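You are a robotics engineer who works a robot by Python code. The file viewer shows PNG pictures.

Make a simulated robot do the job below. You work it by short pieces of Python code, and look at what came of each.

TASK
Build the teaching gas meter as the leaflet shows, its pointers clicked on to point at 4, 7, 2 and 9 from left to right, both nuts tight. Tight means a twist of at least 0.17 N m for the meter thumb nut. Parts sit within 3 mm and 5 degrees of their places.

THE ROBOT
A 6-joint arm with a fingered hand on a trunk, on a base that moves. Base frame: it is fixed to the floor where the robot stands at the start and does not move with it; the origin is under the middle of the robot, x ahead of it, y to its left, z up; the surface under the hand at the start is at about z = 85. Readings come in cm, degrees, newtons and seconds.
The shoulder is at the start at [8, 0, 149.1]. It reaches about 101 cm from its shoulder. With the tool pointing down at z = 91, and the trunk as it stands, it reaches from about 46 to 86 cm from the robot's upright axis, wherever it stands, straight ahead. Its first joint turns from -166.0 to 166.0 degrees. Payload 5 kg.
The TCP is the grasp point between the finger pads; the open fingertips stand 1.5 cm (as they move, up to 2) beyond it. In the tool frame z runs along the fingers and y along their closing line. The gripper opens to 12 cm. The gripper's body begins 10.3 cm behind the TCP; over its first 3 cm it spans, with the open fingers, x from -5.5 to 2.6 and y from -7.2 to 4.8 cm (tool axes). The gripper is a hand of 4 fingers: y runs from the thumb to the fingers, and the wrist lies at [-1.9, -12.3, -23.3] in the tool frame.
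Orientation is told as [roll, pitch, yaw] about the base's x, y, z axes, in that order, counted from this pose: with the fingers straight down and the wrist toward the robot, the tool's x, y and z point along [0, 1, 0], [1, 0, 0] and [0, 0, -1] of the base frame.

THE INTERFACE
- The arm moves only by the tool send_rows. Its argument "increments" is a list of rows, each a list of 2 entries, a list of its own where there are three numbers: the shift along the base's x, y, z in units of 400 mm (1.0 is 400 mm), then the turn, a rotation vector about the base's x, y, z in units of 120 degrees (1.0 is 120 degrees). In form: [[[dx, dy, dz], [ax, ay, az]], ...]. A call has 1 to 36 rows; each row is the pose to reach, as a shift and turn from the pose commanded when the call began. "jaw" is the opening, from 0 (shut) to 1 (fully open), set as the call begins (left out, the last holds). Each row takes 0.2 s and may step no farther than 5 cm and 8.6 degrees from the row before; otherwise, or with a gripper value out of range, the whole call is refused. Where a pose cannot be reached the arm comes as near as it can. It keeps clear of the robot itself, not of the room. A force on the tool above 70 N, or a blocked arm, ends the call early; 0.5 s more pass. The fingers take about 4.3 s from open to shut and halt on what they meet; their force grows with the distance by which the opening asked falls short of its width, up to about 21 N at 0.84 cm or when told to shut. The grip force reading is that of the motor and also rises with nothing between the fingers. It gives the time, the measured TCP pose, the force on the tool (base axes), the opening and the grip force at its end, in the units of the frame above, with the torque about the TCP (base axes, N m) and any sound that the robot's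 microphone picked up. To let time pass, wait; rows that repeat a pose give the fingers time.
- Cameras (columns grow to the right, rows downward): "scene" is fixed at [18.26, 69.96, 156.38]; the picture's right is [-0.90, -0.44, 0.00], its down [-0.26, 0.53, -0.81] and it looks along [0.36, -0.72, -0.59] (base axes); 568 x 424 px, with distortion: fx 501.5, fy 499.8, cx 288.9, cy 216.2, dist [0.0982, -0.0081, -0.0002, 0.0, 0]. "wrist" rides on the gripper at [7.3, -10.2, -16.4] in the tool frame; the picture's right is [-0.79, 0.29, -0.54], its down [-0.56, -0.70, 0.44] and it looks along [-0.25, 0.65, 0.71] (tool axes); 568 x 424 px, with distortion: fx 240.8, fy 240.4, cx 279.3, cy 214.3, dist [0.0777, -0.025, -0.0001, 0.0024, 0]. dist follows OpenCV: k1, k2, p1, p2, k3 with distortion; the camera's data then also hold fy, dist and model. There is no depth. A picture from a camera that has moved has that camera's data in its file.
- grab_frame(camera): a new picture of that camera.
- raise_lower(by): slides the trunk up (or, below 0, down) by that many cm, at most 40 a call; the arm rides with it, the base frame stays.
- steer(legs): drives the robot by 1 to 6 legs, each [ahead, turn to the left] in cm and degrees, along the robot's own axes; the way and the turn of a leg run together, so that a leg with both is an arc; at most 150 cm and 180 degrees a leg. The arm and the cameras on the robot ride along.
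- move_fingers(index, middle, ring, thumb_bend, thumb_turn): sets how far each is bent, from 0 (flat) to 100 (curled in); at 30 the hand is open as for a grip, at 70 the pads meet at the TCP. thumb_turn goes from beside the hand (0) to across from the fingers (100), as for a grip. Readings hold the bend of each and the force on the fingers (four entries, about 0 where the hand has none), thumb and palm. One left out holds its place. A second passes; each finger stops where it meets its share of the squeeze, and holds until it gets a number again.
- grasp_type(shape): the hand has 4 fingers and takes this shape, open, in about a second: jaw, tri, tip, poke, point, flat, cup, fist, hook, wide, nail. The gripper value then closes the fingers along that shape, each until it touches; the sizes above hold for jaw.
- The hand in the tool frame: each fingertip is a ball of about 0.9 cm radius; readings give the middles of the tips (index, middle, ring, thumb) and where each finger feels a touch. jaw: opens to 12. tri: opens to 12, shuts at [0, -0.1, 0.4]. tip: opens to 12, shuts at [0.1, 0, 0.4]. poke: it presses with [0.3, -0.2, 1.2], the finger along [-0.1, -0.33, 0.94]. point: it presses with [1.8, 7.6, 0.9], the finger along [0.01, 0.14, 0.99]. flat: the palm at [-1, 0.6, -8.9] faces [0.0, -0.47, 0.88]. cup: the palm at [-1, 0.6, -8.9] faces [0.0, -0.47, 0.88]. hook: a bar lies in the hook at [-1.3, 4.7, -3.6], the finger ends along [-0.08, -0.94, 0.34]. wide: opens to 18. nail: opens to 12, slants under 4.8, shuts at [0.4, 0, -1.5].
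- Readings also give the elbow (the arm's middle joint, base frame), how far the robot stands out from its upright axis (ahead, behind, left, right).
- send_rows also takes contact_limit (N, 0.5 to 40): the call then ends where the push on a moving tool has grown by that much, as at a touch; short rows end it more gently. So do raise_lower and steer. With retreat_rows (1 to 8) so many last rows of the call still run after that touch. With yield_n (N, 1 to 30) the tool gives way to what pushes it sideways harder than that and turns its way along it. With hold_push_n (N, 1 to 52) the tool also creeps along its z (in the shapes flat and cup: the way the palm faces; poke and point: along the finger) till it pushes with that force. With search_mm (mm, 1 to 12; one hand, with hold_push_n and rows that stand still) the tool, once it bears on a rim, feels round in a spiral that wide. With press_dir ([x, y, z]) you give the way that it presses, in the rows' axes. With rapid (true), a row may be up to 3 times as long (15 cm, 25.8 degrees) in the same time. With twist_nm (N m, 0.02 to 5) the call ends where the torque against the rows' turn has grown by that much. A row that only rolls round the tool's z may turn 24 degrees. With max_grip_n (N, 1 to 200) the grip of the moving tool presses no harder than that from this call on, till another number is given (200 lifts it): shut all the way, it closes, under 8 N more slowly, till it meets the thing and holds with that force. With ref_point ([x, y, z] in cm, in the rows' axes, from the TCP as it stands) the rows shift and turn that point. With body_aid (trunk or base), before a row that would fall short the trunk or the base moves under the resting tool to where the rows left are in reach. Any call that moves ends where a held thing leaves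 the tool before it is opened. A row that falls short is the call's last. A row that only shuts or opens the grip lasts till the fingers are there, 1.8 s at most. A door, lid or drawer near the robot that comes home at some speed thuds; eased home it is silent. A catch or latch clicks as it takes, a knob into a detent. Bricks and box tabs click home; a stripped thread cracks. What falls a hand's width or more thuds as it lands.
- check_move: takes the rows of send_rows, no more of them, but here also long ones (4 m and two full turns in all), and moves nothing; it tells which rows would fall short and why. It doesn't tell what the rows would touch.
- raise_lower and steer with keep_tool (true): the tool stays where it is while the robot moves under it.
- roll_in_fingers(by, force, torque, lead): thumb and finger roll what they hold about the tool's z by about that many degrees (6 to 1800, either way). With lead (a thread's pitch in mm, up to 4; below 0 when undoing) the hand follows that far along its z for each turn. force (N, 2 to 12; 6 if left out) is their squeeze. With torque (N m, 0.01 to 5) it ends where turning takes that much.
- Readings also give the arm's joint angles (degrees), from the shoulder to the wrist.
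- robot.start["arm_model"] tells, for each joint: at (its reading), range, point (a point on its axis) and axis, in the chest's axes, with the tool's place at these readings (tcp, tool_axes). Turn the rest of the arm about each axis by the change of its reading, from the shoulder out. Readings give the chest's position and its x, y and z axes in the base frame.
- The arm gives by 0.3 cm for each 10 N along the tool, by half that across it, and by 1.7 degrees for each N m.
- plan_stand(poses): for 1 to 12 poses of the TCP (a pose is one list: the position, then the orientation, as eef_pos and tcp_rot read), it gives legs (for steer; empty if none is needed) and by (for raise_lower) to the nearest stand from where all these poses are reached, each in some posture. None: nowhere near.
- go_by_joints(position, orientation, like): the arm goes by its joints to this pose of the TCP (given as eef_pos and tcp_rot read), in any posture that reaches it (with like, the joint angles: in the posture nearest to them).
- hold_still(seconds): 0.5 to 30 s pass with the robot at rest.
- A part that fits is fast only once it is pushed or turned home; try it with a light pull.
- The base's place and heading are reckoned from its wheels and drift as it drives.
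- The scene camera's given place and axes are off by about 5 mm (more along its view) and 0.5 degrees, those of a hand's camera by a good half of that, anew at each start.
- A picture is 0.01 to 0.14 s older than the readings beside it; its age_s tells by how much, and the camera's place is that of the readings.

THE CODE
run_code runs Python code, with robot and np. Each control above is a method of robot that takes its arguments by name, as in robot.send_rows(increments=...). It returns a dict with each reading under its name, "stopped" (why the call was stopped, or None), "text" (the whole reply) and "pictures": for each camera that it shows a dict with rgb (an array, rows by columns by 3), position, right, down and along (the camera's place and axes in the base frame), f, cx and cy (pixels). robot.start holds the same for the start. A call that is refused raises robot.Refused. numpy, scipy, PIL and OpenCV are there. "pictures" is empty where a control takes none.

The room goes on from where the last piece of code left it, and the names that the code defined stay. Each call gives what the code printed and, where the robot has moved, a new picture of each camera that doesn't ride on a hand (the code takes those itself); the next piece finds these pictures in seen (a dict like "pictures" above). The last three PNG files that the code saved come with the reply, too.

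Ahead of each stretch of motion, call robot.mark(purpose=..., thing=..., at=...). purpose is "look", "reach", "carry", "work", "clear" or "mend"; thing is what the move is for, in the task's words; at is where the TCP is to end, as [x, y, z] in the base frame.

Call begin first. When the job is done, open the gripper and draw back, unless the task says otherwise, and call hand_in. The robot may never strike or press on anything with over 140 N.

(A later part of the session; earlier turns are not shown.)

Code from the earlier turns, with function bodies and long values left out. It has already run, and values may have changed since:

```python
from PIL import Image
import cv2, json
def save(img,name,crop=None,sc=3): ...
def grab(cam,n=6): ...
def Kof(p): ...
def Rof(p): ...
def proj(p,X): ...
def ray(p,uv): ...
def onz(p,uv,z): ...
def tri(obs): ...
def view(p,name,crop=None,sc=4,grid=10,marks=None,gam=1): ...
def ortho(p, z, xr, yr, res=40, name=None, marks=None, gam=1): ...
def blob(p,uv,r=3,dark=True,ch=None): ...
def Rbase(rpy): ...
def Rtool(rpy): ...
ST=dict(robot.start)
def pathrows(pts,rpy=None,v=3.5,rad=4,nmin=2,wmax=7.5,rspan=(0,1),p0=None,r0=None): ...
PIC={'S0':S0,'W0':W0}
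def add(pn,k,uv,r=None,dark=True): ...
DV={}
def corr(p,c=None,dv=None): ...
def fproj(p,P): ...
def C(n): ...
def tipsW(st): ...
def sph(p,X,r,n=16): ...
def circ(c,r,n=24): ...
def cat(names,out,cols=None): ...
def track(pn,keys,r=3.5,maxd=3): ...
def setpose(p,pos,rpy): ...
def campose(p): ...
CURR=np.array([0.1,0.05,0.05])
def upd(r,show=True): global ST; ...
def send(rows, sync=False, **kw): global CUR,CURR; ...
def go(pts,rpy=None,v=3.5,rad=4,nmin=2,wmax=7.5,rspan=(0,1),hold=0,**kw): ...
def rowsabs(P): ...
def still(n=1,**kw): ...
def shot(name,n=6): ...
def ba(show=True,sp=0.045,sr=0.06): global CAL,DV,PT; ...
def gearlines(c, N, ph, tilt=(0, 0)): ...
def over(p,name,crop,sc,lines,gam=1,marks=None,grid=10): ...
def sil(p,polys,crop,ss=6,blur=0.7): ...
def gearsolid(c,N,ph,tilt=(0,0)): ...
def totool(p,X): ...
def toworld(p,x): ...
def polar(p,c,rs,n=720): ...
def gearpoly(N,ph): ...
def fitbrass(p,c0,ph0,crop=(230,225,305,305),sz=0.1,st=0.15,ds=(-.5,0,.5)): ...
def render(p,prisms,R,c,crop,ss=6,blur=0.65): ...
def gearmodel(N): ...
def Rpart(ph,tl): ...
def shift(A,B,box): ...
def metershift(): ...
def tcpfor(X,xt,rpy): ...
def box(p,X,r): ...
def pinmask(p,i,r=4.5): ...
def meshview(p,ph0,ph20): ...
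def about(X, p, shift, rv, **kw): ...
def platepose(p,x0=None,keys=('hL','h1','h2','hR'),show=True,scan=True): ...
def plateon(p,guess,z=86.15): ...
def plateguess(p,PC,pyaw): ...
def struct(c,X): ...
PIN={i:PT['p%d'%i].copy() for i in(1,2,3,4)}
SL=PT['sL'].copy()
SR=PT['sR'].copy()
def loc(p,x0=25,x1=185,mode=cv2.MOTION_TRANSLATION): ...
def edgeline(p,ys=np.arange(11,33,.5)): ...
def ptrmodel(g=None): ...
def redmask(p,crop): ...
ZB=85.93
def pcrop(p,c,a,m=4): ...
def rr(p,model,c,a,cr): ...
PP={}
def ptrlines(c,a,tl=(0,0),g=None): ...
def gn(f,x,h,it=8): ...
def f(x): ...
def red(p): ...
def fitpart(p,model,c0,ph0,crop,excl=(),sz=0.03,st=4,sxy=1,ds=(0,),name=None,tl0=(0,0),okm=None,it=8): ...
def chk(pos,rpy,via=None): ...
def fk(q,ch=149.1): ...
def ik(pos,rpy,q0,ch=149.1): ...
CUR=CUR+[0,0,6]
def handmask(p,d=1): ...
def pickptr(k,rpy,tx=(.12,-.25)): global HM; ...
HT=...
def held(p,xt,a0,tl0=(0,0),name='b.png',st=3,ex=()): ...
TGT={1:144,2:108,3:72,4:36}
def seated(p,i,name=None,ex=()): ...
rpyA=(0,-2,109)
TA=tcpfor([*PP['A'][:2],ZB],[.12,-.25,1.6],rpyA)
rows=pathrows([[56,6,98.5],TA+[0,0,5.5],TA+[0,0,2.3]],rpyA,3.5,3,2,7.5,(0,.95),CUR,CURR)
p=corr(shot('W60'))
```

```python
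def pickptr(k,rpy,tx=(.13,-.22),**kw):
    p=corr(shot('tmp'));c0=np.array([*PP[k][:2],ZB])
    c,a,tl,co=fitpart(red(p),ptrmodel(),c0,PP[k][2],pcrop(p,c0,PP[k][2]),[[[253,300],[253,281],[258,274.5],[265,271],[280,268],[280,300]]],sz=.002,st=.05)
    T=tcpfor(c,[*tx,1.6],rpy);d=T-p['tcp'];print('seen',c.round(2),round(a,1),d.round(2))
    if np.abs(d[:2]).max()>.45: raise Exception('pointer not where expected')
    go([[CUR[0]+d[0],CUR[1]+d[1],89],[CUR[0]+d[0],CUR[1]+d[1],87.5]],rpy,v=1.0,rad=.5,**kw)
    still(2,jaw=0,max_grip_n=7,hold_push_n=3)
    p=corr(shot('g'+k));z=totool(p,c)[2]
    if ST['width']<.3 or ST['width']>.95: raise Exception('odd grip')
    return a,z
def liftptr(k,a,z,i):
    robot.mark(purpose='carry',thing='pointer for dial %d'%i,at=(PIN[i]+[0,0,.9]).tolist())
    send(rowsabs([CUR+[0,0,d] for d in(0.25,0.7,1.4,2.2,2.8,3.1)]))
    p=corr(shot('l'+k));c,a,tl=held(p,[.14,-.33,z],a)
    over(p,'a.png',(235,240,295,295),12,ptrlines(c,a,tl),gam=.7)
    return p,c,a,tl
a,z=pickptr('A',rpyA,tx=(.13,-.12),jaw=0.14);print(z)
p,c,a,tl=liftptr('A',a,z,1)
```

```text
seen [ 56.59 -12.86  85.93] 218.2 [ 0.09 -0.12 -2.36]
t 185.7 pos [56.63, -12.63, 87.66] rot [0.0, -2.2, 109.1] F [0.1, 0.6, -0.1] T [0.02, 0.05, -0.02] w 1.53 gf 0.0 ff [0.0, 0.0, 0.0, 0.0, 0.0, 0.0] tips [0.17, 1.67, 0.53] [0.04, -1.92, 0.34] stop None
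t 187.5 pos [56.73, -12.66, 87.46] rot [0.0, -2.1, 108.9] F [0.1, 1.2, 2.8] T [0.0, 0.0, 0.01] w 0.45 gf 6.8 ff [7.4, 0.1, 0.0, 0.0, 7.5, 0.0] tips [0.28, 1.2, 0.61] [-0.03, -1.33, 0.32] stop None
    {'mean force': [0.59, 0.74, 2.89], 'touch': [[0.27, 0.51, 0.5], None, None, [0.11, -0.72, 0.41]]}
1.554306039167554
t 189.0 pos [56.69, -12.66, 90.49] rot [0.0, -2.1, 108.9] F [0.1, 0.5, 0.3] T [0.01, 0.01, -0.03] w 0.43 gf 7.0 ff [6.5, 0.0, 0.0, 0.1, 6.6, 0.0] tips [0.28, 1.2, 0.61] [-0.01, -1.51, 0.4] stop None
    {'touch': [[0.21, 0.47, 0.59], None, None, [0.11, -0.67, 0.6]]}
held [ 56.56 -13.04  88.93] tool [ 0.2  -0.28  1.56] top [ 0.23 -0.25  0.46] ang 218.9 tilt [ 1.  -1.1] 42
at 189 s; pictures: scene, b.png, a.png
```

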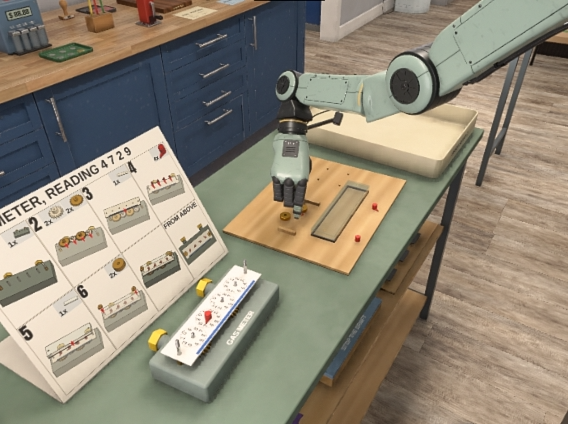

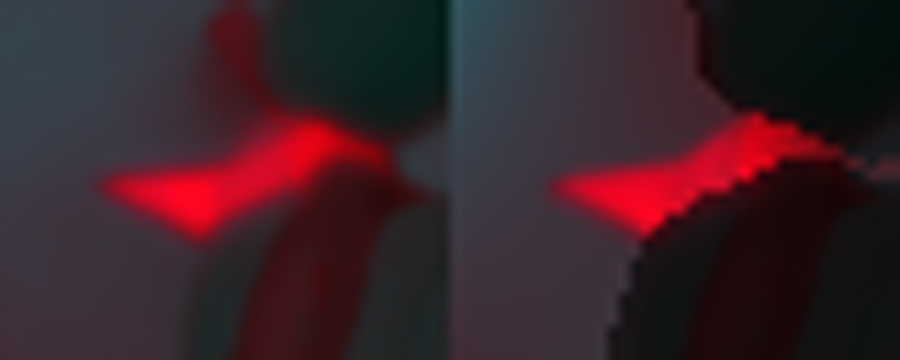

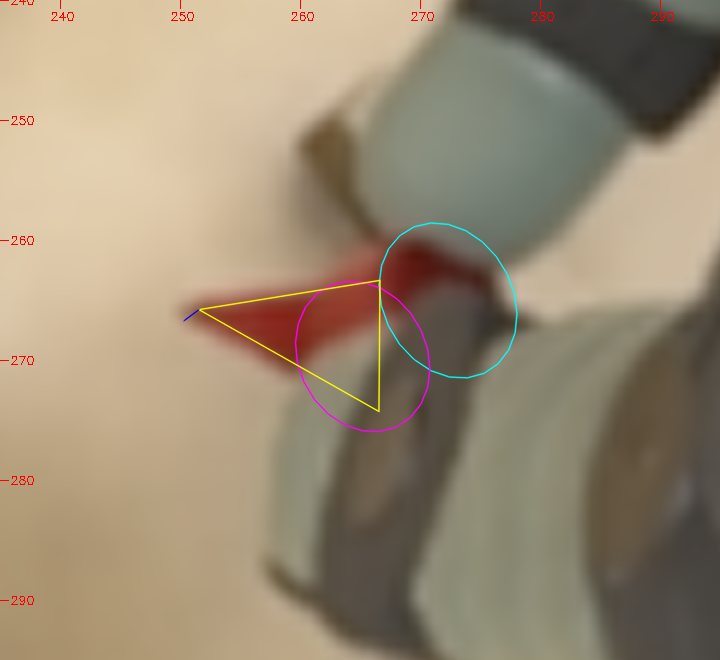

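```python
def carryptr(p,c,a,i,via,roll=0,pitch=-2):
    xt=totool(p,c);yaw=p['rpy'][2]+((TGT[i]+1-a+180)%360-180);rpy=(roll,pitch,yaw);T=tcpfor(PIN[i]+[0,0,.4],xt,rpy);print(T,rpy)
    rows=pathrows(via+[[T[0],T[1]-1,98.3],T],rpy,3.7,3.5,2,7.5,(0,.8),CUR,CURR);t=robot.check_move(increments=rows)['text']
    if not t.startswith('every'): raise Exception(t)
    send(rows);return xt
def lookptr(i,xt,name,locx=(25,120)):
    p=corr(shot(name));print(CUR.round(2),p['tcp'].round(2))
    try: print('loc',loc(p,*locx))
    except Exception: print('no loc')
    c,a,tl=held(p,xt,TGT[i]);print('to pin',(PIN[i]-c).round(2))
    over(p,'a.png',(170,175,310,315),7,ptrlines(c,a,tl),marks=fproj(p,[PIN[1],SL,PIN[2],PIN[3]]),grid=5)
    S=grab('scene',10);Sc=corr(S,None,DV['S0']);u,v=fproj(Sc,PIN[i])[0];over(Sc,'c.png',(u-32,v-30,u+38,v+25),11,ptrlines(c,a,tl),marks=fproj(Sc,[PIN[i],SL,SR]))
    return p,c,a,tl
xt=carryptr(p,c,a,1,[[56.5,-9,94],[56.3,6,98.3]])
p,c,a,tl=lookptr(1,xt,'W61')
```

```text
[56.29807589 28.27189167 94.49741003] (0, -2, np.float64(35.10092332330311))
t 193.0 pos [56.3, 28.27, 94.52] rot [-0.1, -1.7, 34.9] F [0.6, -0.2, 0.3] T [0.03, 0.0, 0.02] w 0.49 gf 6.4 ff [6.8, 0.0, 0.0, 0.0, 6.5, 0.0] tips [0.28, 1.2, 0.61] [0.08, -1.52, 0.28] stop None
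    {'touch': [[0.26, 0.48, 0.63], None, None, [0.21, -0.61, 0.63]]}
[56.3  28.27 94.5 ] [56.32 28.23 94.49]
loc (array([0.025, 0.004]), 0.985)
held [55.88 28.28 92.92] tool [ 0.3  -0.38  1.56] top [ 0.3  -0.33  0.46] ang 139.0 tilt [-0.6  0.3] 63
to pin [ 0.12  0.03 -0.39]
at 193 s; pictures: scene, b.png, a.png, c.png
```

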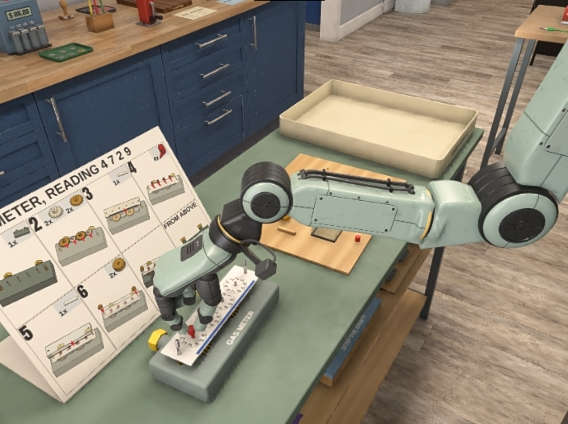

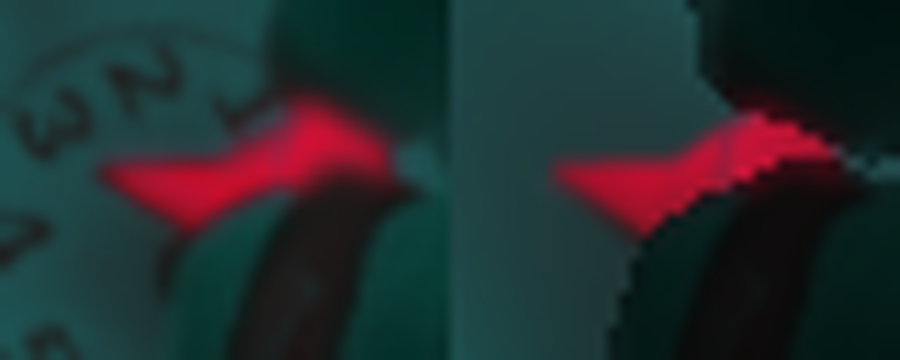

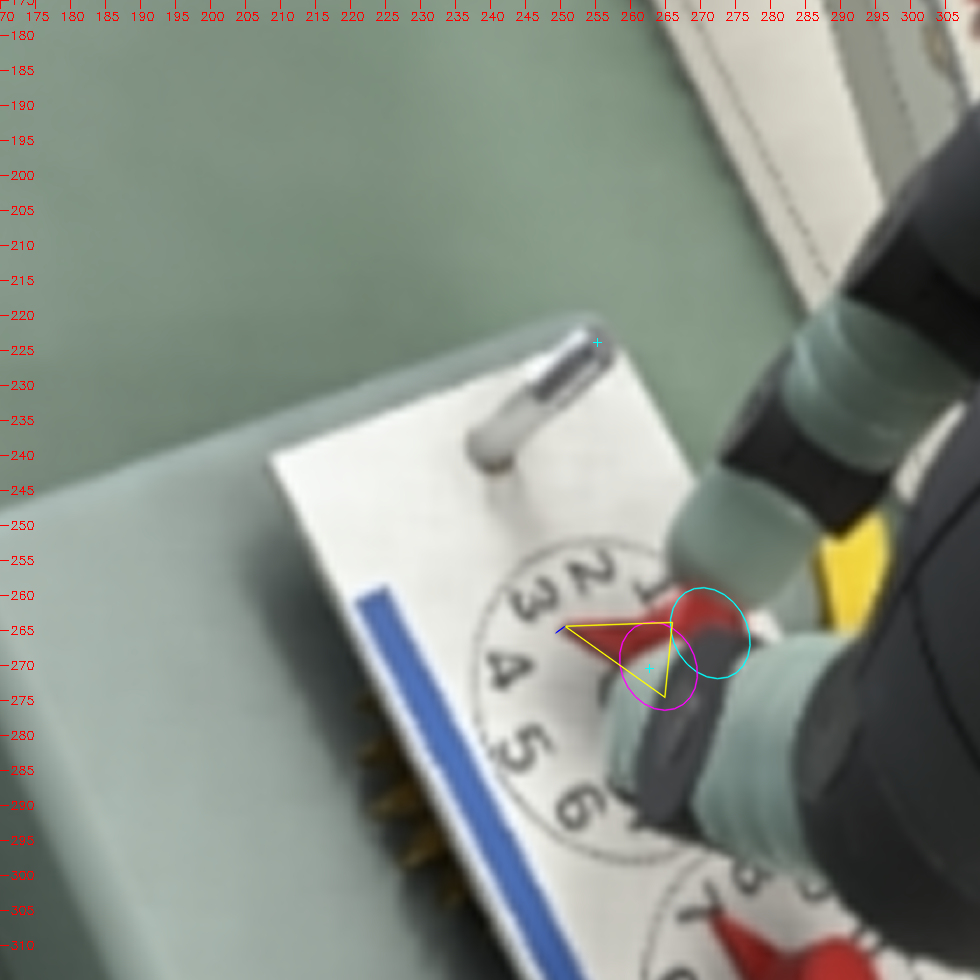

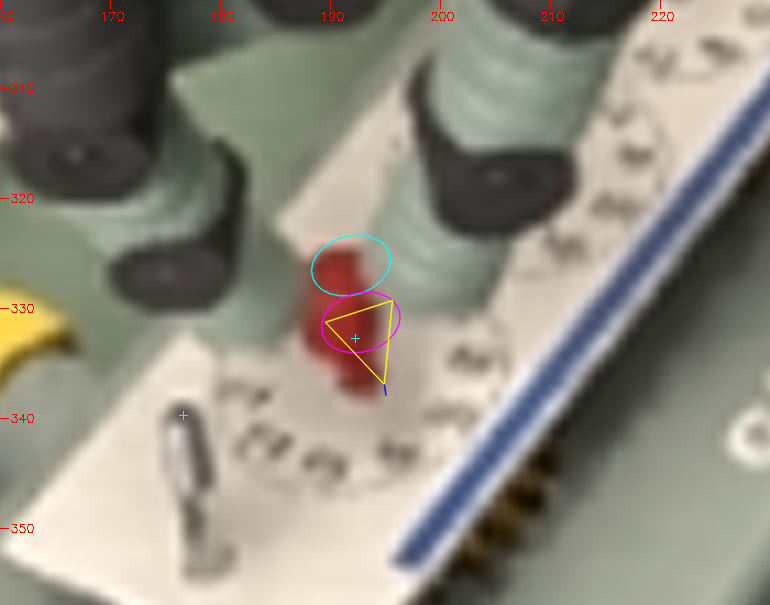

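```python
def fit2(views,model,c0,a0,sz=.2,st=3,tl0=(0,0),name=None):
    tl0=np.array(tl0,float);D=[]
    for p,crop,ok,wt in views:
        x0,y0,x1,y1=crop;o=ok[y0:y1,x0:x1];I=p['rgb'][y0:y1,x0:x1];D.append((p,crop,o,I,wt))
    def one(d,x):
        p,crop,o,I,wt=d;B=render(p,model,Rpart(a0+x[3],tl0+x[4:6]),c0+x[:3],crop,ss=8,blur=.7);A=B[o]
        w=np.linalg.solve(A.T@A+1e-2*np.eye(A.shape[1]),A.T@I[o]);return B,w,A
    def res(x):
        r=[]
        for d in D:
            B,w,A=one(d,x);e=(A@w-d[3][d[2]]).ravel()/10;r.append(d[4]*e/np.sqrt(np.sqrt(1+e*e/2))/2.5)
        return np.r_[np.concatenate(r),x[2]/sz,x[4:6]/st]
    x,co=gn(res,np.zeros(6),[.03,.03,.03,1.5,1.5,1.5],10)
    if name:
        ims=[]
        for d in D:
            B,w,A=one(d,x);S=B@w;S[~d[2]]=d[3][~d[2]]*.4;ims.append(cv2.resize(np.clip(np.hstack([d[3],S]),0,255).astype(np.uint8),(700,300),interpolation=cv2.INTER_CUBIC))
        Image.fromarray(np.vstack(ims)).save(name)
    return c0+x[:3],a0+x[3],tl0+x[4:6],co
def polymask(ex):
    ok=np.ones((424,568),np.uint8)
    for e in ex: cv2.fillPoly(ok,[np.round(np.array(e)).astype(np.int32)],0)
    return ok>0
def sceneok(Sc,p):
    T=np.array([toworld(p,t) for t in p['st']['fingertips']]);ex=[]
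    for i,r in((0,.85),(3,1.0)):
        if np.linalg.norm(T[i]-Sc['position'])<np.linalg.norm((T[0]+T[3])/2-Sc['position'])+.3: ex.append(sph(Sc,T[i],r))
    I=Sc['rgb'];g=cv2.dilate((I[:,:,1]>I[:,:,0]).astype(np.uint8),cv2.getStructuringElement(cv2.MORPH_CROSS,(3,3)))==0
    return polymask(ex)&g
def shifted(p,d):
    q=dict(p);q['position']=p['position']-[d[0],d[1],0];q['tcp']=p['tcp']-[d[0],d[1],0];return q
def lookptr(i,xt,name,locx=(25,120),a0=None):
    p=corr(shot(name));d,cc=loc(p,*locx);print(CUR.round(2),p['tcp'].round(2),'loc',d,cc)
    if cc>.93: p=shifted(p,d*.8)
    S=grab('scene',12);Sc=corr(S,None,DV['S0']);c0=toworld(p,xt);a0=TGT[i] if a0 is None else a0
    c,a,tl,co=fit2([(red(p),(242,250,282,282),polymask(HT),1),(red(Sc),pcrop(Sc,c0,a0),sceneok(Sc,p),1.3)],ptrmodel(),c0,a0,name='b.png')
    print('held',c.round(2),'tool',totool(p,c).round(2),'ang',round(a,1),'tilt',tl.round(1),round(co),'to pin',(PIN[i]-c).round(2))
    over(p,'t0.png',(215,215,300,300),7,ptrlines(c,a,tl),marks=fproj(p,[PIN[1],SL,PIN[2],PIN[3]]),grid=5)
    u,v=fproj(Sc,PIN[i])[0];over(Sc,'t1.png',(u-25,v-30,u+29,v+24),11,ptrlines(c,a,tl),marks=fproj(Sc,[PIN[i],SL,SR]));cat(['t0.png','t1.png'],'a.png')
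    return p,c,a,tl
p,c,a,tl=lookptr(1,[.22,-.2,1.78],'W61',a0=140)
```

```text
[56.3  28.27 94.5 ] [56.32 28.23 94.49] loc [0.025 0.004] 0.985
held [56.21 28.31 92.53] tool [ 0.12 -0.08  1.96] ang 142.0 tilt [0.1 1. ] 92 to pin [-0.21  0.   -0.  ]
at 193 s; pictures: b.png, a.png
```

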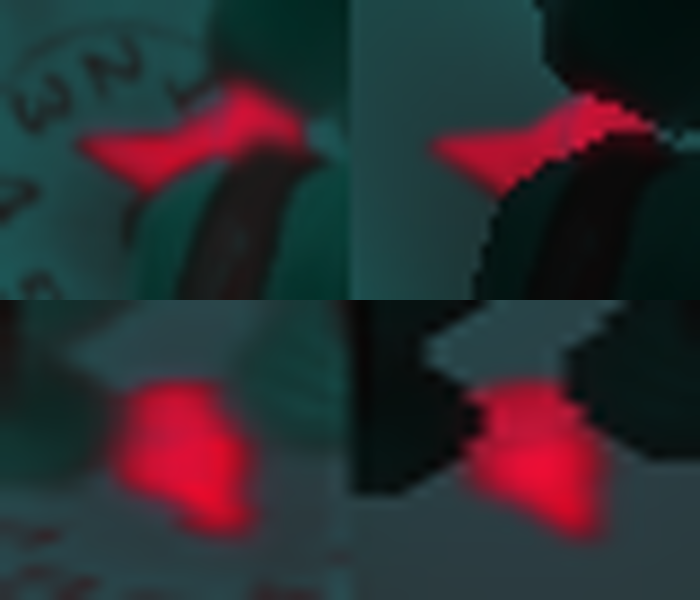

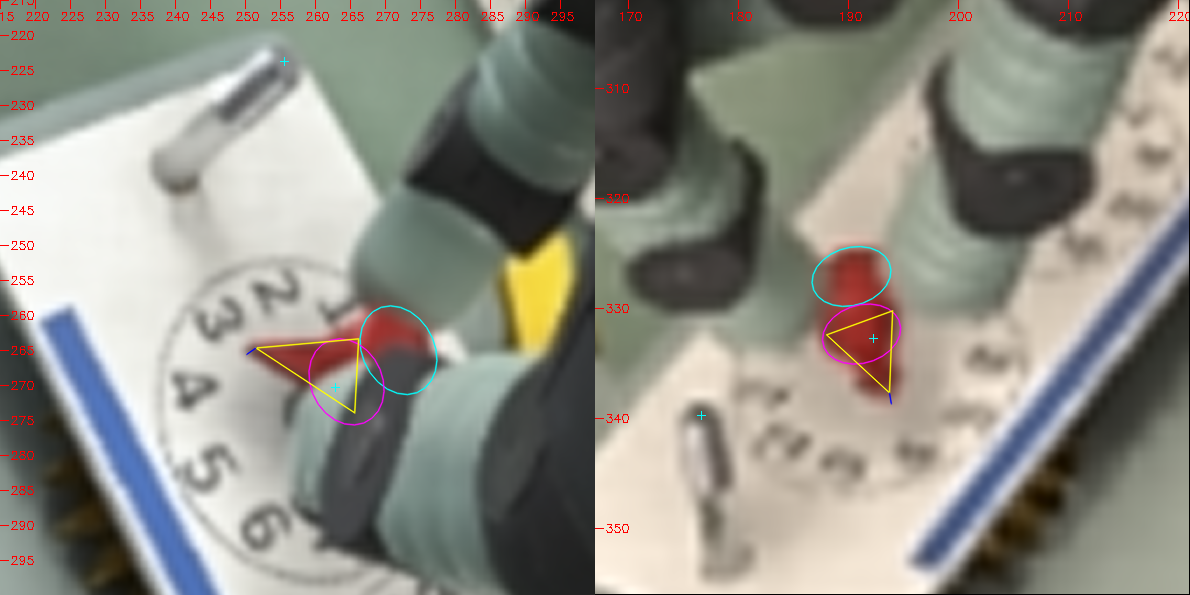

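```python
def lowerptr(p,c,dxy,dyaw,depth=1.0):
    ref=(c-p['tcp'])*[1,1,0]
    ds=[0.02,0]+list(-np.arange(.11,depth,.11))
    rows=[[[dxy[0]/40,dxy[1]/40,d/40],[0,0,dyaw/120*min(1,(k+1)/2)]] for k,d in enumerate(ds)]
    send(rows,contact_limit=2,ref_point=ref.tolist())
lowerptr(p,c,(-.13,0),3,1.0)
p,c,a,tl=lookptr(1,[.2,-.15,1.8],'W62')
```

```text
t 195.4 pos [56.15, 28.21, 93.73] rot [0.0, -1.8, 37.7] F [-0.1, 0.2, 1.9] T [0.02, 0.01, -0.01] w 0.49 gf 7.0 ff [7.0, 0.0, 0.0, 0.1, 6.9, 0.1] tips [0.28, 1.2, 0.61] [0.08, -1.52, 0.28] stop None
    {'touch': [[0.18, 0.5, 0.57], None, None, [0.14, -0.67, 0.51]]}
[56.16 28.26 93.55] [56.11 28.18 93.7 ] loc [-0.037 -0.047] 0.984
held [56.09 28.28 91.66] tool [ 0.08 -0.05  2.03] ang 144.6 tilt [-2.8  3.3] 102 to pin [-0.1   0.03  0.86]
at 195 s; pictures: scene, b.png, a.png
```

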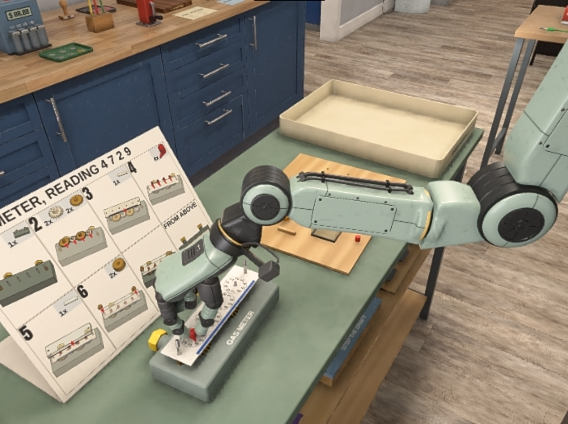

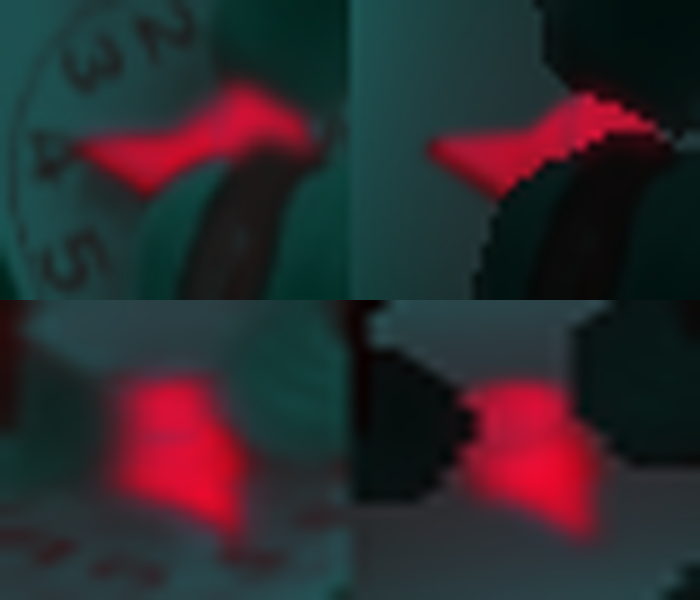

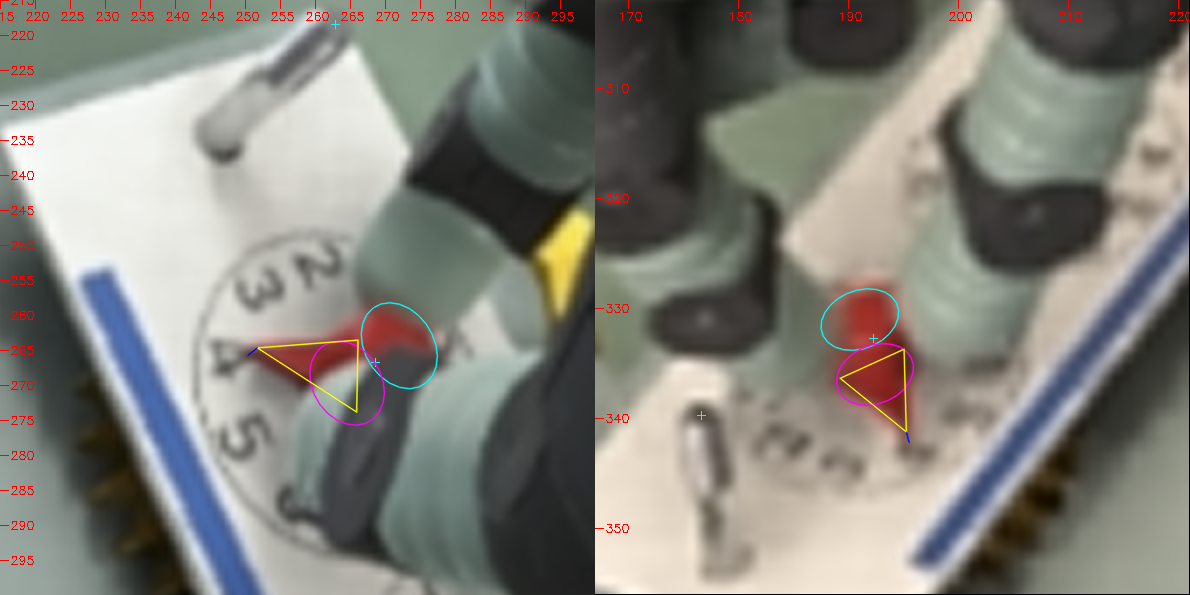

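```python
def pressptr(i):
    robot.mark(purpose='work',thing='pointer for dial %d'%i,at=(CUR-[0,0,.25]).tolist())
    r=still(4,hold_push_n=8)
    if 'heard' in r:
        send([[[0,0,d/40],[0,0,0]] for d in(.25,.48,.62,.62,.62)]);return True
    return False
ok=pressptr(1)
p=corr(shot('W63'));view(p,'a.png',(215,215,300,300),8)
```

```text
t 196.5 pos [56.38, 28.37, 93.28] rot [0.0, -2.0, 37.8] F [-0.7, -0.8, 7.4] T [0.0, 0.0, 0.0] w 0.57 gf 6.7 ff [7.7, 0.0, 0.1, 0.0, 8.5, 0.1] tips [0.28, 1.2, 0.61] [0.08, -1.52, 0.28] stop None
    {'mean force': [-0.54, -0.79, 4.45], 'touch': [[0.17, 0.43, 0.51], None, None, [0.1, -0.63, 0.41]], 'heard': 'snap'}
t 197.9 pos [56.19, 28.21, 93.54] rot [0.0, -1.8, 37.8] F [0.5, -0.3, -0.7] T [0.0, 0.01, 0.02] w 0.37 gf 7.1 ff [7.3, 0.0, 0.0, 0.0, 7.4, 0.0] tips [0.28, 1.2, 0.61] [0.08, -1.49, 0.44] stop None
    {'mean force': [0.3, -0.08, -0.31], 'touch': [[0.2, 0.55, 0.56], None, None, [0.19, -0.77, 0.55]]}
at 198 s; pictures: scene, a.png
```

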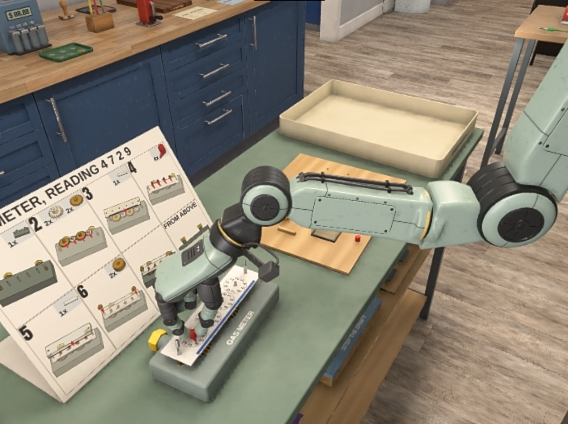

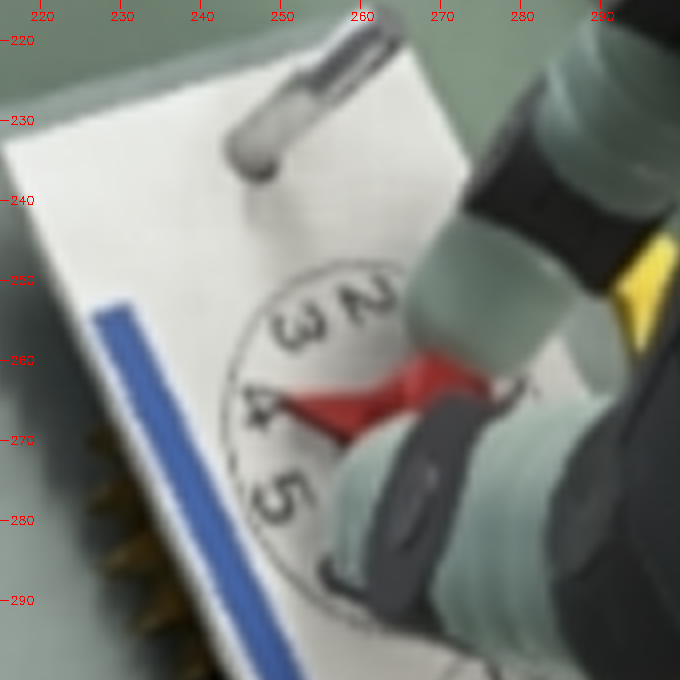

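```python
send([[[0,0,.15/40],[0,0,0]]]*3)
robot.mark(purpose='clear',thing='pointer for dial 1',at=[56,19,98.5])
still(1,jaw=0.17)
go([[CUR[0],CUR[1],98],[55.5,19,98.7]],(0,-2,30),v=3,rad=2.5,rspan=(.4,1))
p=corr(shot('W64'));seated(p,1);seated(p,2);print(loc(p))
view(p,'c.png',(140,160,300,300),6)
rpyD=(0,-2,53);TD=tcpfor([*PP['D'][:2],ZB],[.12,-.25,1.6],rpyD);print(TD)
robot.mark(purpose='reach',thing='pointer for dial 3',at=TD.tolist())
rows=pathrows([[52,6,98.5],TD+[0,0,5.5],TD+[0,0,2.3]],rpyD,4.2,3,2,7.5,(0.2,.95),CUR,CURR);t=robot.check_move(increments=rows)['text'];print(t[:200])
if t.startswith('every'):
    send(rows)
    p=corr(shot('W65'));print(CUR,p['tcp'])
    over(p,'a.png',(195,205,335,335),6,ptrlines(np.array([*PP['D'][:2],ZB]),PP['D'][2]))
    S=grab('scene',12);Sc=corr(S,None,DV['S0']);seated(Sc,1);seated(Sc,2)
```

```text
t 198.5 pos [56.22, 28.23, 93.74] rot [0.0, -1.7, 37.8] F [0.0, -0.1, -2.3] T [0.01, -0.01, 0.03] w 0.33 gf 6.9 ff [6.4, 0.0, 0.1, 0.0, 6.3, 0.0] tips [0.28, 1.2, 0.61] [0.08, -1.49, 0.44] stop None
    {'mean force': [0.32, 0.29, -1.94], 'touch': [[0.2, 0.6, 0.71], None, None, [0.21, -0.67, 0.6]]}
t 200.2 pos [56.18, 28.24, 93.78] rot [0.0, -1.8, 37.8] F [-0.2, 0.3, 0.9] T [0.02, 0.02, 0.01] w 2.09 gf 0.0 ff [0.0, 0.0, 0.0, 0.0, 0.0, 0.0] tips [0.04, 1.92, 0.51] [0.04, -1.98, 0.44] stop None
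    {'mean force': [-0.01, -0.2, -0.7]}
t 202.1 pos [55.5, 19.15, 98.63] rot [0.1, -2.0, 29.8] F [-1.2, -0.1, 0.2] T [-0.02, 0.03, 0.0] w 2.03 gf 0.1 ff [0.0, 0.0, 0.0, 0.1, 0.0, 0.0] tips [0.04, 1.92, 0.51] [0.04, -1.98, 0.44] stop None
pointer 1 [ 0.05  0.05 -0.  ] angle 145.9 want 144 75
pointer 2 [ 0.05  0.07 -0.  ] angle 107.6 want 108 76
(array([0.094, 0.11 ]), 0.991)
[ 42.92547094 -27.17442627  87.5377502 ]
every row is in reach
fingertips at the last pose, as now bent (base frame): [[43.9, -25.6, 89.4], [43.4, -28.3, 95.3], [44.9, -30.0, 96.3], [41.6, -28.8, 89.3]]
t 206.1 pos [42.92, -27.3, 89.87] rot [0.0, -1.7, 53.1] F [0.5, 0.2, -0.2] T [0.01, -0.06, 0.01] w 2.04 gf 0.1 ff [0.0, 0.0, 0.0, 0.1, 0.1, 0.0] tips [0.04, 1.92, 0.51] [0.04, -1.98, 0.44] stop None
[ 42.92410321 -27.2058197   89.84581265] [ 42.80976829 -27.32424963  89.8827459 ]
pointer 1 [0.01 0.06 0.  ] angle 146.7 want 144 30
pointer 2 [-0.01  0.06 -0.  ] angle 106.9 want 108 24
at 206 s; pictures: scene, c.png, a.png
```

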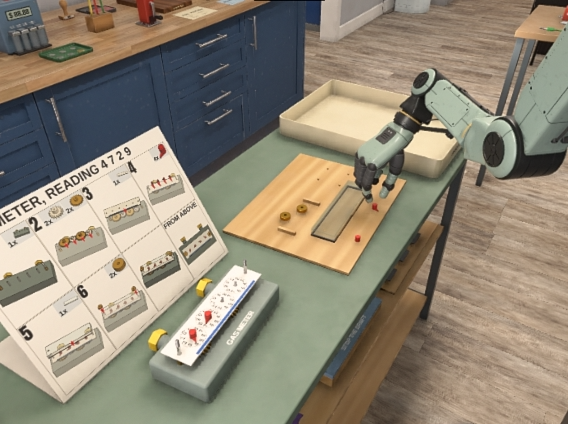

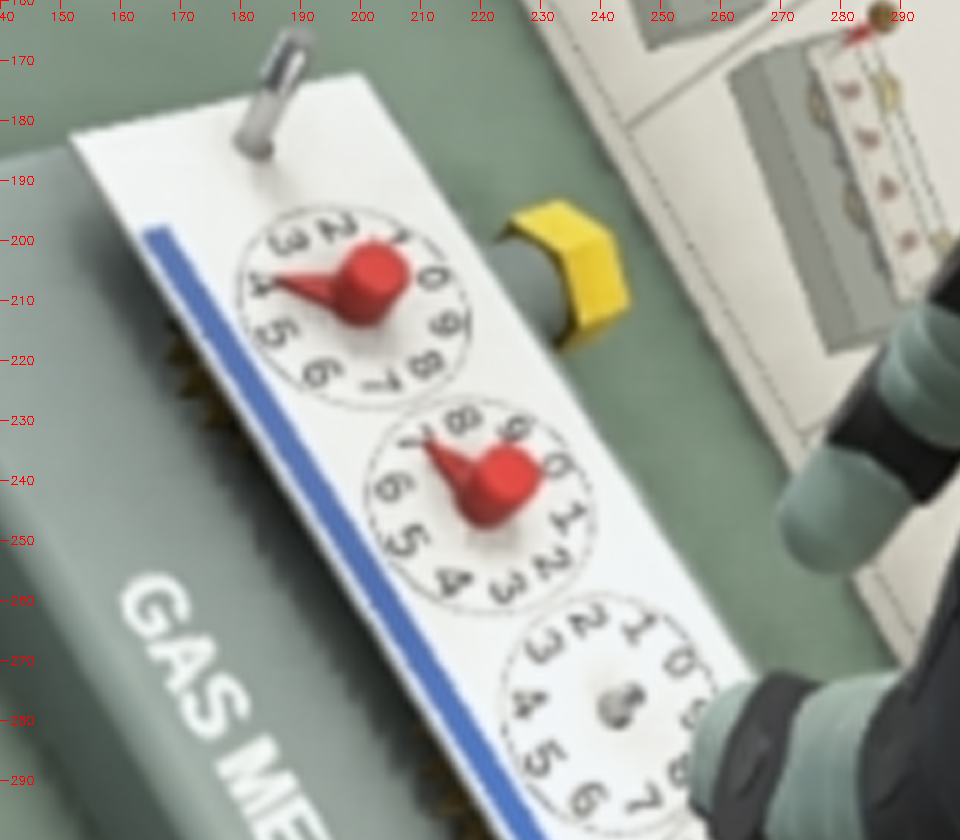

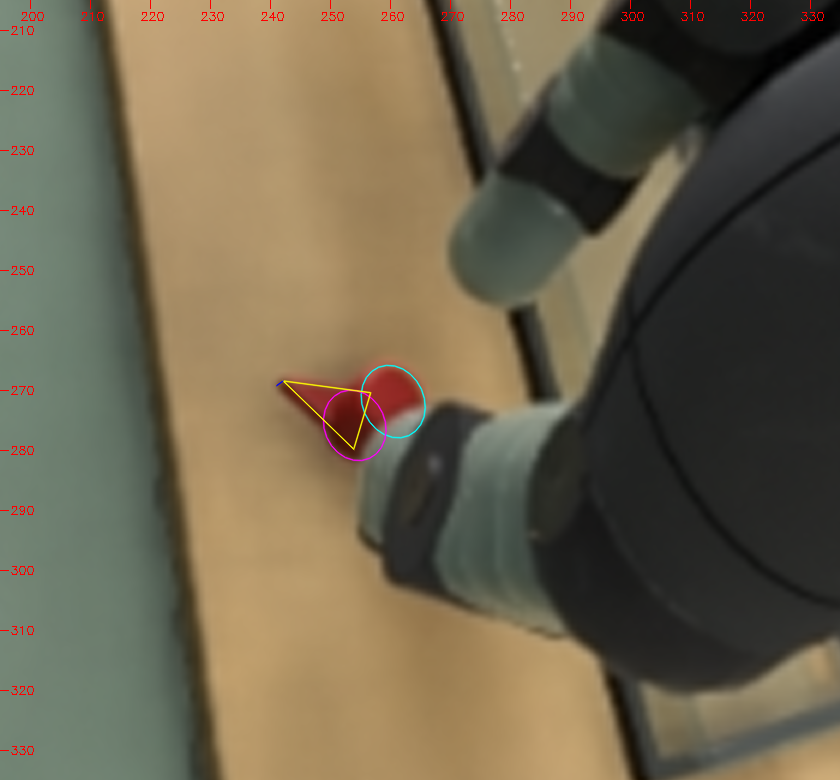

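```python
def carryptr(p,c,a,i,via,roll=0,pitch=-2):
    xt=totool(p,c);yaw=p['rpy'][2]+((TGT[i]-a+180)%360-180);rpy=(roll,pitch,yaw);T=tcpfor(PIN[i]+[0,0,.45],xt,rpy);print(T,rpy)
    rows=pathrows(via+[[T[0],T[1]-1,98.3],T],rpy,4,3.5,2,7.5,(0,.8),CUR,CURR);t=robot.check_move(increments=rows)['text']
    if not t.startswith('every'): raise Exception(t)
    send(rows);return xt
a,z=pickptr('D',rpyD);print(z)
p,c,a,tl=liftptr('D',a,z+.12,3)
if ST['width']>.3 and np.abs(tl).max()<6:
    xt=carryptr(p,c,a,3,[[44,-23,95],[53,6,98.5]])
    p,c,a,tl=lookptr(3,xt,'W66')
```

```text
seen [ 42.74 -27.26  85.93] 147.5 [ 0.13  0.12 -2.35]
t 207.2 pos [42.93, -27.15, 87.48] rot [0.0, -1.7, 53.1] F [0.3, 0.5, 0.3] T [-0.01, 0.01, -0.01] w 2.04 gf 0.0 ff [0.0, 0.1, 0.0, 0.0, 0.8, 0.0] tips [0.04, 1.92, 0.51] [0.1, -1.97, 0.35] stop None
    {'touch': [None, None, None, [0.49, -2.42, 1.51]]}
t 209.5 pos [42.88, -27.15, 87.44] rot [0.0, -1.7, 53.1] F [0.9, 0.8, 2.3] T [-0.03, 0.04, 0.02] w 0.68 gf 6.7 ff [7.3, 0.0, 0.1, 0.1, 9.5, 0.0] tips [0.19, 1.13, 0.51] [-0.04, -1.47, 0.27] stop None
    {'mean force': [-0.35, 0.48, 3.03], 'touch': [[0.19, 0.49, 0.57], None, None, [0.12, -0.91, 0.61]]}
1.5925665012338415
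t 211.1 pos [43.0, -27.2, 90.46] rot [0.0, -1.7, 53.1] F [0.1, 0.2, -0.4] T [-0.01, 0.03, -0.04] w 0.7 gf 6.8 ff [7.0, 0.1, 0.0, 0.1, 7.0, 0.1] tips [0.19, 1.13, 0.51] [-0.06, -1.45, 0.27] stop None
    {'touch': [[0.19, 0.45, 0.49], None, None, [0.01, -0.67, 0.43]]}
held [ 42.84 -27.24  88.75] tool [ 0.06 -0.17  1.72] top [ 0.07 -0.12  0.62] ang 157.3 tilt [-0.8  0.2] 12
[56.04152314 19.39069393 94.70316838] (0, -2, np.float64(-32.161402764392705))
t 215.8 pos [56.02, 19.49, 94.55] rot [0.2, -2.0, -32.3] F [-0.3, -0.6, -0.3] T [0.02, -0.03, 0.0] w 0.59 gf 7.1 ff [6.7, 0.0, 0.0, 0.0, 6.7, 0.0] tips [0.19, 1.13, 0.51] [-0.03, -1.45, 0.38] stop None
    {'touch': [[0.16, 0.51, 0.51], None, None, [0.09, -0.73, 0.41]]}
[56.04 19.42 94.66] [56.07 19.5  94.65] loc [0.052 0.121] 0.985
held [55.9  19.75 93.14] tool [ 0.22 -0.34  1.5 ] ang 68.4 tilt [-0.3  1.8] 96 to pin [ 0.08 -0.25 -0.61]
at 216 s; pictures: scene, b.png, a.png
```

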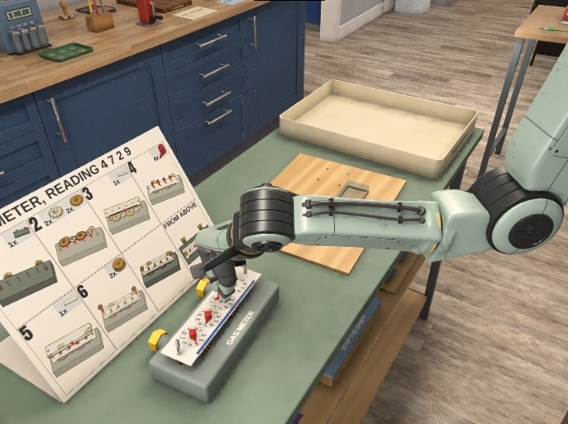

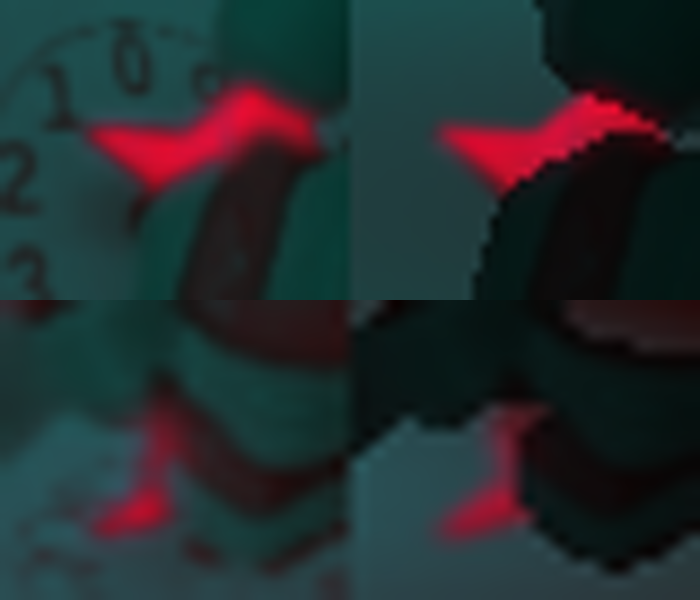

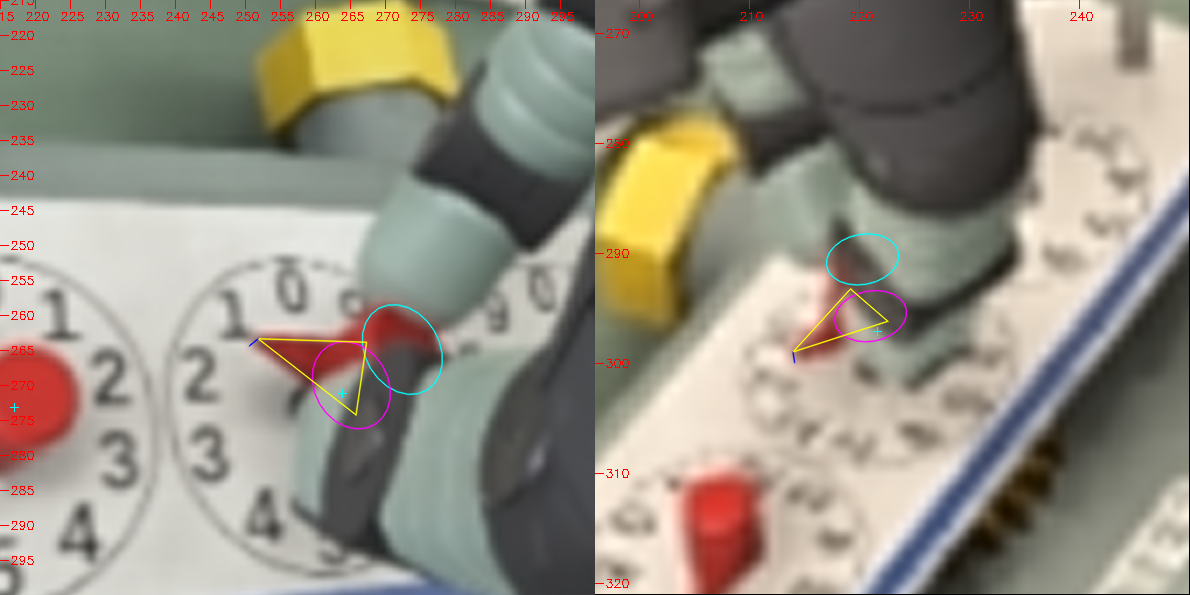

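```python
p=corr(PIC['W66']);c2,_=seated(p,2);c1,_=seated(p,1)
c,a,tl=held(p,[.13,-.2,1.72],70);print(PIN[3]-c)
for n in('W57','W58'):
    q=corr(PIC[n]);q=shifted(q,loc(q,25,120)[0]);cc,_,_=held(q,[.13,-.25,1.72],108,name=None);print(n,(PIN[2]-cc).round(2))
for n in('W62',):
    q=corr(PIC[n]);q=shifted(q,loc(q,25,120)[0]);cc,_,_=held(q,[.13,-.2,1.8],144,name=None);print(n,(PIN[1]-cc).round(2))
```

```text
pointer 2 [0.03 0.09 0.  ] angle 107.3 want 108 144
pointer 1 [0.04 0.07 0.  ] angle 143.7 want 144 227
held [56.02 19.7  92.92] tool [ 0.14 -0.21  1.72] top [ 0.16 -0.14  0.62] ang 68.4 tilt [-0.   1.8] 69
[-0.03670755 -0.19561045 -0.39548985]
held [56.03 23.89 91.88] tool [ 0.14 -0.26  1.72] top [ 0.16 -0.2   0.62] ang 107.9 tilt [0.4 0.7] 61
W57 [-0.04  0.01  0.65]
held [56.1  23.86 91.64] tool [ 0.1  -0.24  1.72] top [ 0.14 -0.18  0.62] ang 107.4 tilt [-1.   0.3] 58
W58 [-0.11  0.04  0.89]
held [55.89 28.28 91.89] tool [ 0.2  -0.21  1.8 ] top [ 0.2  -0.15  0.7 ] ang 144.1 tilt [-0.8  1.2] 67
W62 [0.1  0.03 0.64]
at 216 s; pictures: b.png
```

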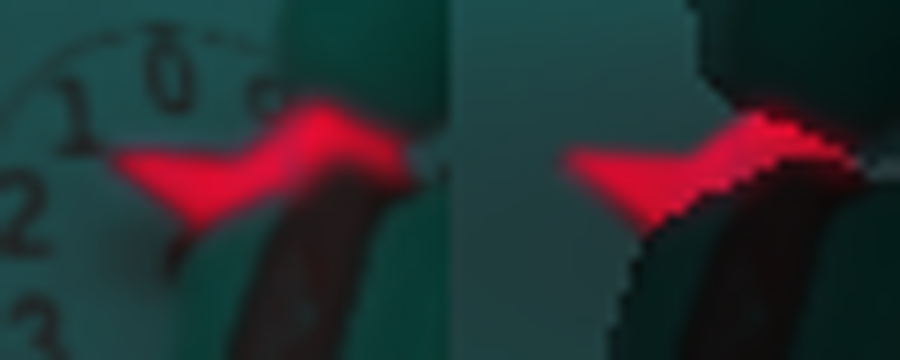

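```python
lowerptr(p,c,(0,-.11),3.5,1.25)
p=corr(shot('W67'));c2,_=seated(p,2);c,a,tl=held(p,[.13,-.2,1.7],72);print(PIN[3]-c,p['tcp'])
over(p,'a.png',(215,215,300,300),8,ptrlines(c,a,tl))
```

```text
t 218.7 pos [56.14, 19.41, 93.64] rot [0.2, -2.2, -28.7] F [1.1, -0.2, 1.6] T [-0.03, -0.01, -0.01] w 0.59 gf 6.9 ff [6.8, 0.0, 0.0, 0.0, 6.8, 0.1] tips [0.19, 1.13, 0.51] [-0.03, -1.45, 0.38] stop None
    {'touch': [[0.21, 0.52, 0.47], None, None, [0.1, -0.72, 0.4]]}
pointer 2 [0.05 0.04 0.  ] angle 107.7 want 108 157
held [56.06 19.5  91.89] tool [ 0.09 -0.14  1.7 ] top [ 0.12 -0.08  0.61] ang 73.8 tilt [-0.6  1.8] 56
[-8.17920046e-02 -1.94247562e-04  6.38717168e-01] [56.08624727 19.38322736 93.59700724]
at 219 s; pictures: scene, b.png, a.png
```

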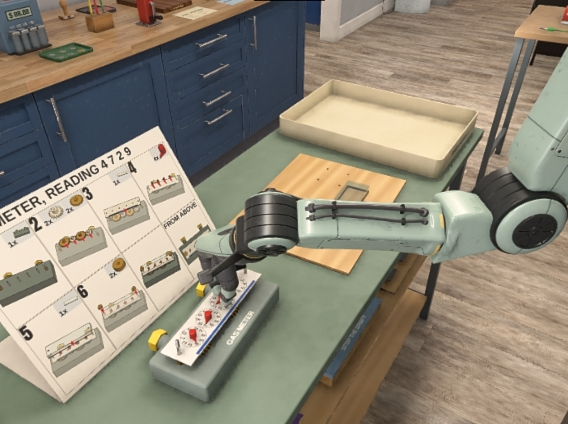

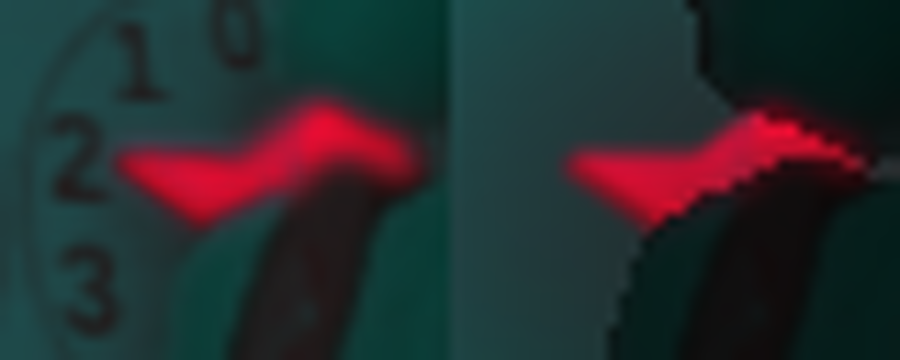

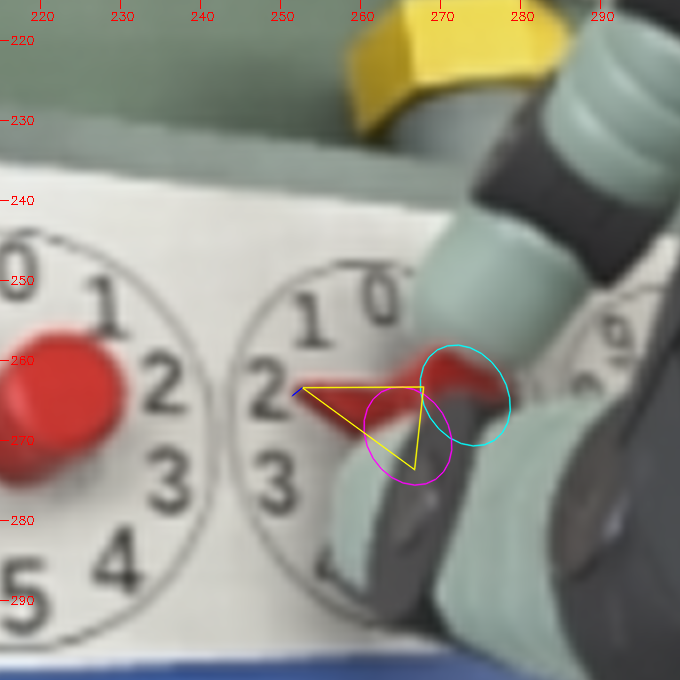

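```python
def pressptr(i,dyaw=0):
    robot.mark(purpose='work',thing='pointer for dial %d'%i,at=(CUR-[0,0,.25]).tolist())
    if abs(dyaw)>.8: send([[[0,0,0],[0,0,dyaw/120]]])
    r=still(4,hold_push_n=8)
    if 'heard' in r:
        send([[[0,0,d/40],[0,0,0]] for d in(.3,.55,.72,.72,.72,.72)]);return True
    return False
ok=pressptr(3,-1.6)
p=corr(shot('W68'));c,a,tl=held(p,[.13,-.2,1.72],72,name=None);view(p,'a.png',(215,215,300,300),8)
```

```text
t 219.2 pos [56.15, 19.43, 93.63] rot [0.2, -2.2, -30.1] F [-0.3, 0.4, 2.5] T [0.0, -0.03, 0.0] w 0.6 gf 6.5 ff [7.0, 0.1, 0.1, 0.1, 7.0, 0.0] tips [0.19, 1.13, 0.51] [-0.03, -1.45, 0.38] stop None
    {'touch': [[0.25, 0.54, 0.48], None, None, [0.14, -0.69, 0.39]]}
t 220.2 pos [56.07, 19.47, 93.32] rot [0.3, -2.2, -30.3] F [-1.4, -1.1, 9.6] T [0.03, 0.03, -0.01] w 0.59 gf 7.2 ff [8.2, 0.0, 0.0, 0.0, 11.6, 0.0] tips [0.19, 1.13, 0.51] [-0.03, -1.45, 0.38] stop None
    {'mean force': [-1.08, -0.28, 4.96], 'touch': [[0.22, 0.55, 0.57], None, None, [0.21, -1.13, 0.77]], 'heard': 'snap'}
t 221.5 pos [56.04, 19.48, 93.55] rot [0.1, -2.1, -30.2] F [-2.0, 0.4, -3.2] T [0.0, 0.02, 0.03] w 0.59 gf 6.8 ff [5.0, 0.0, 0.0, 0.1, 6.8, 0.1] tips [0.19, 1.13, 0.51] [-0.03, -1.45, 0.38] stop None
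    {'mean force': [-1.0, 0.16, -3.07], 'touch': [[0.19, 0.44, 0.51], None, None, [0.08, -0.75, 0.55]]}
held [55.99 19.62 91.87] tool [ 0.11 -0.24  1.72] top [ 0.14 -0.19  0.62] ang 74.5 tilt [-0.9  1.1] 58
at 222 s; pictures: scene, a.png
```

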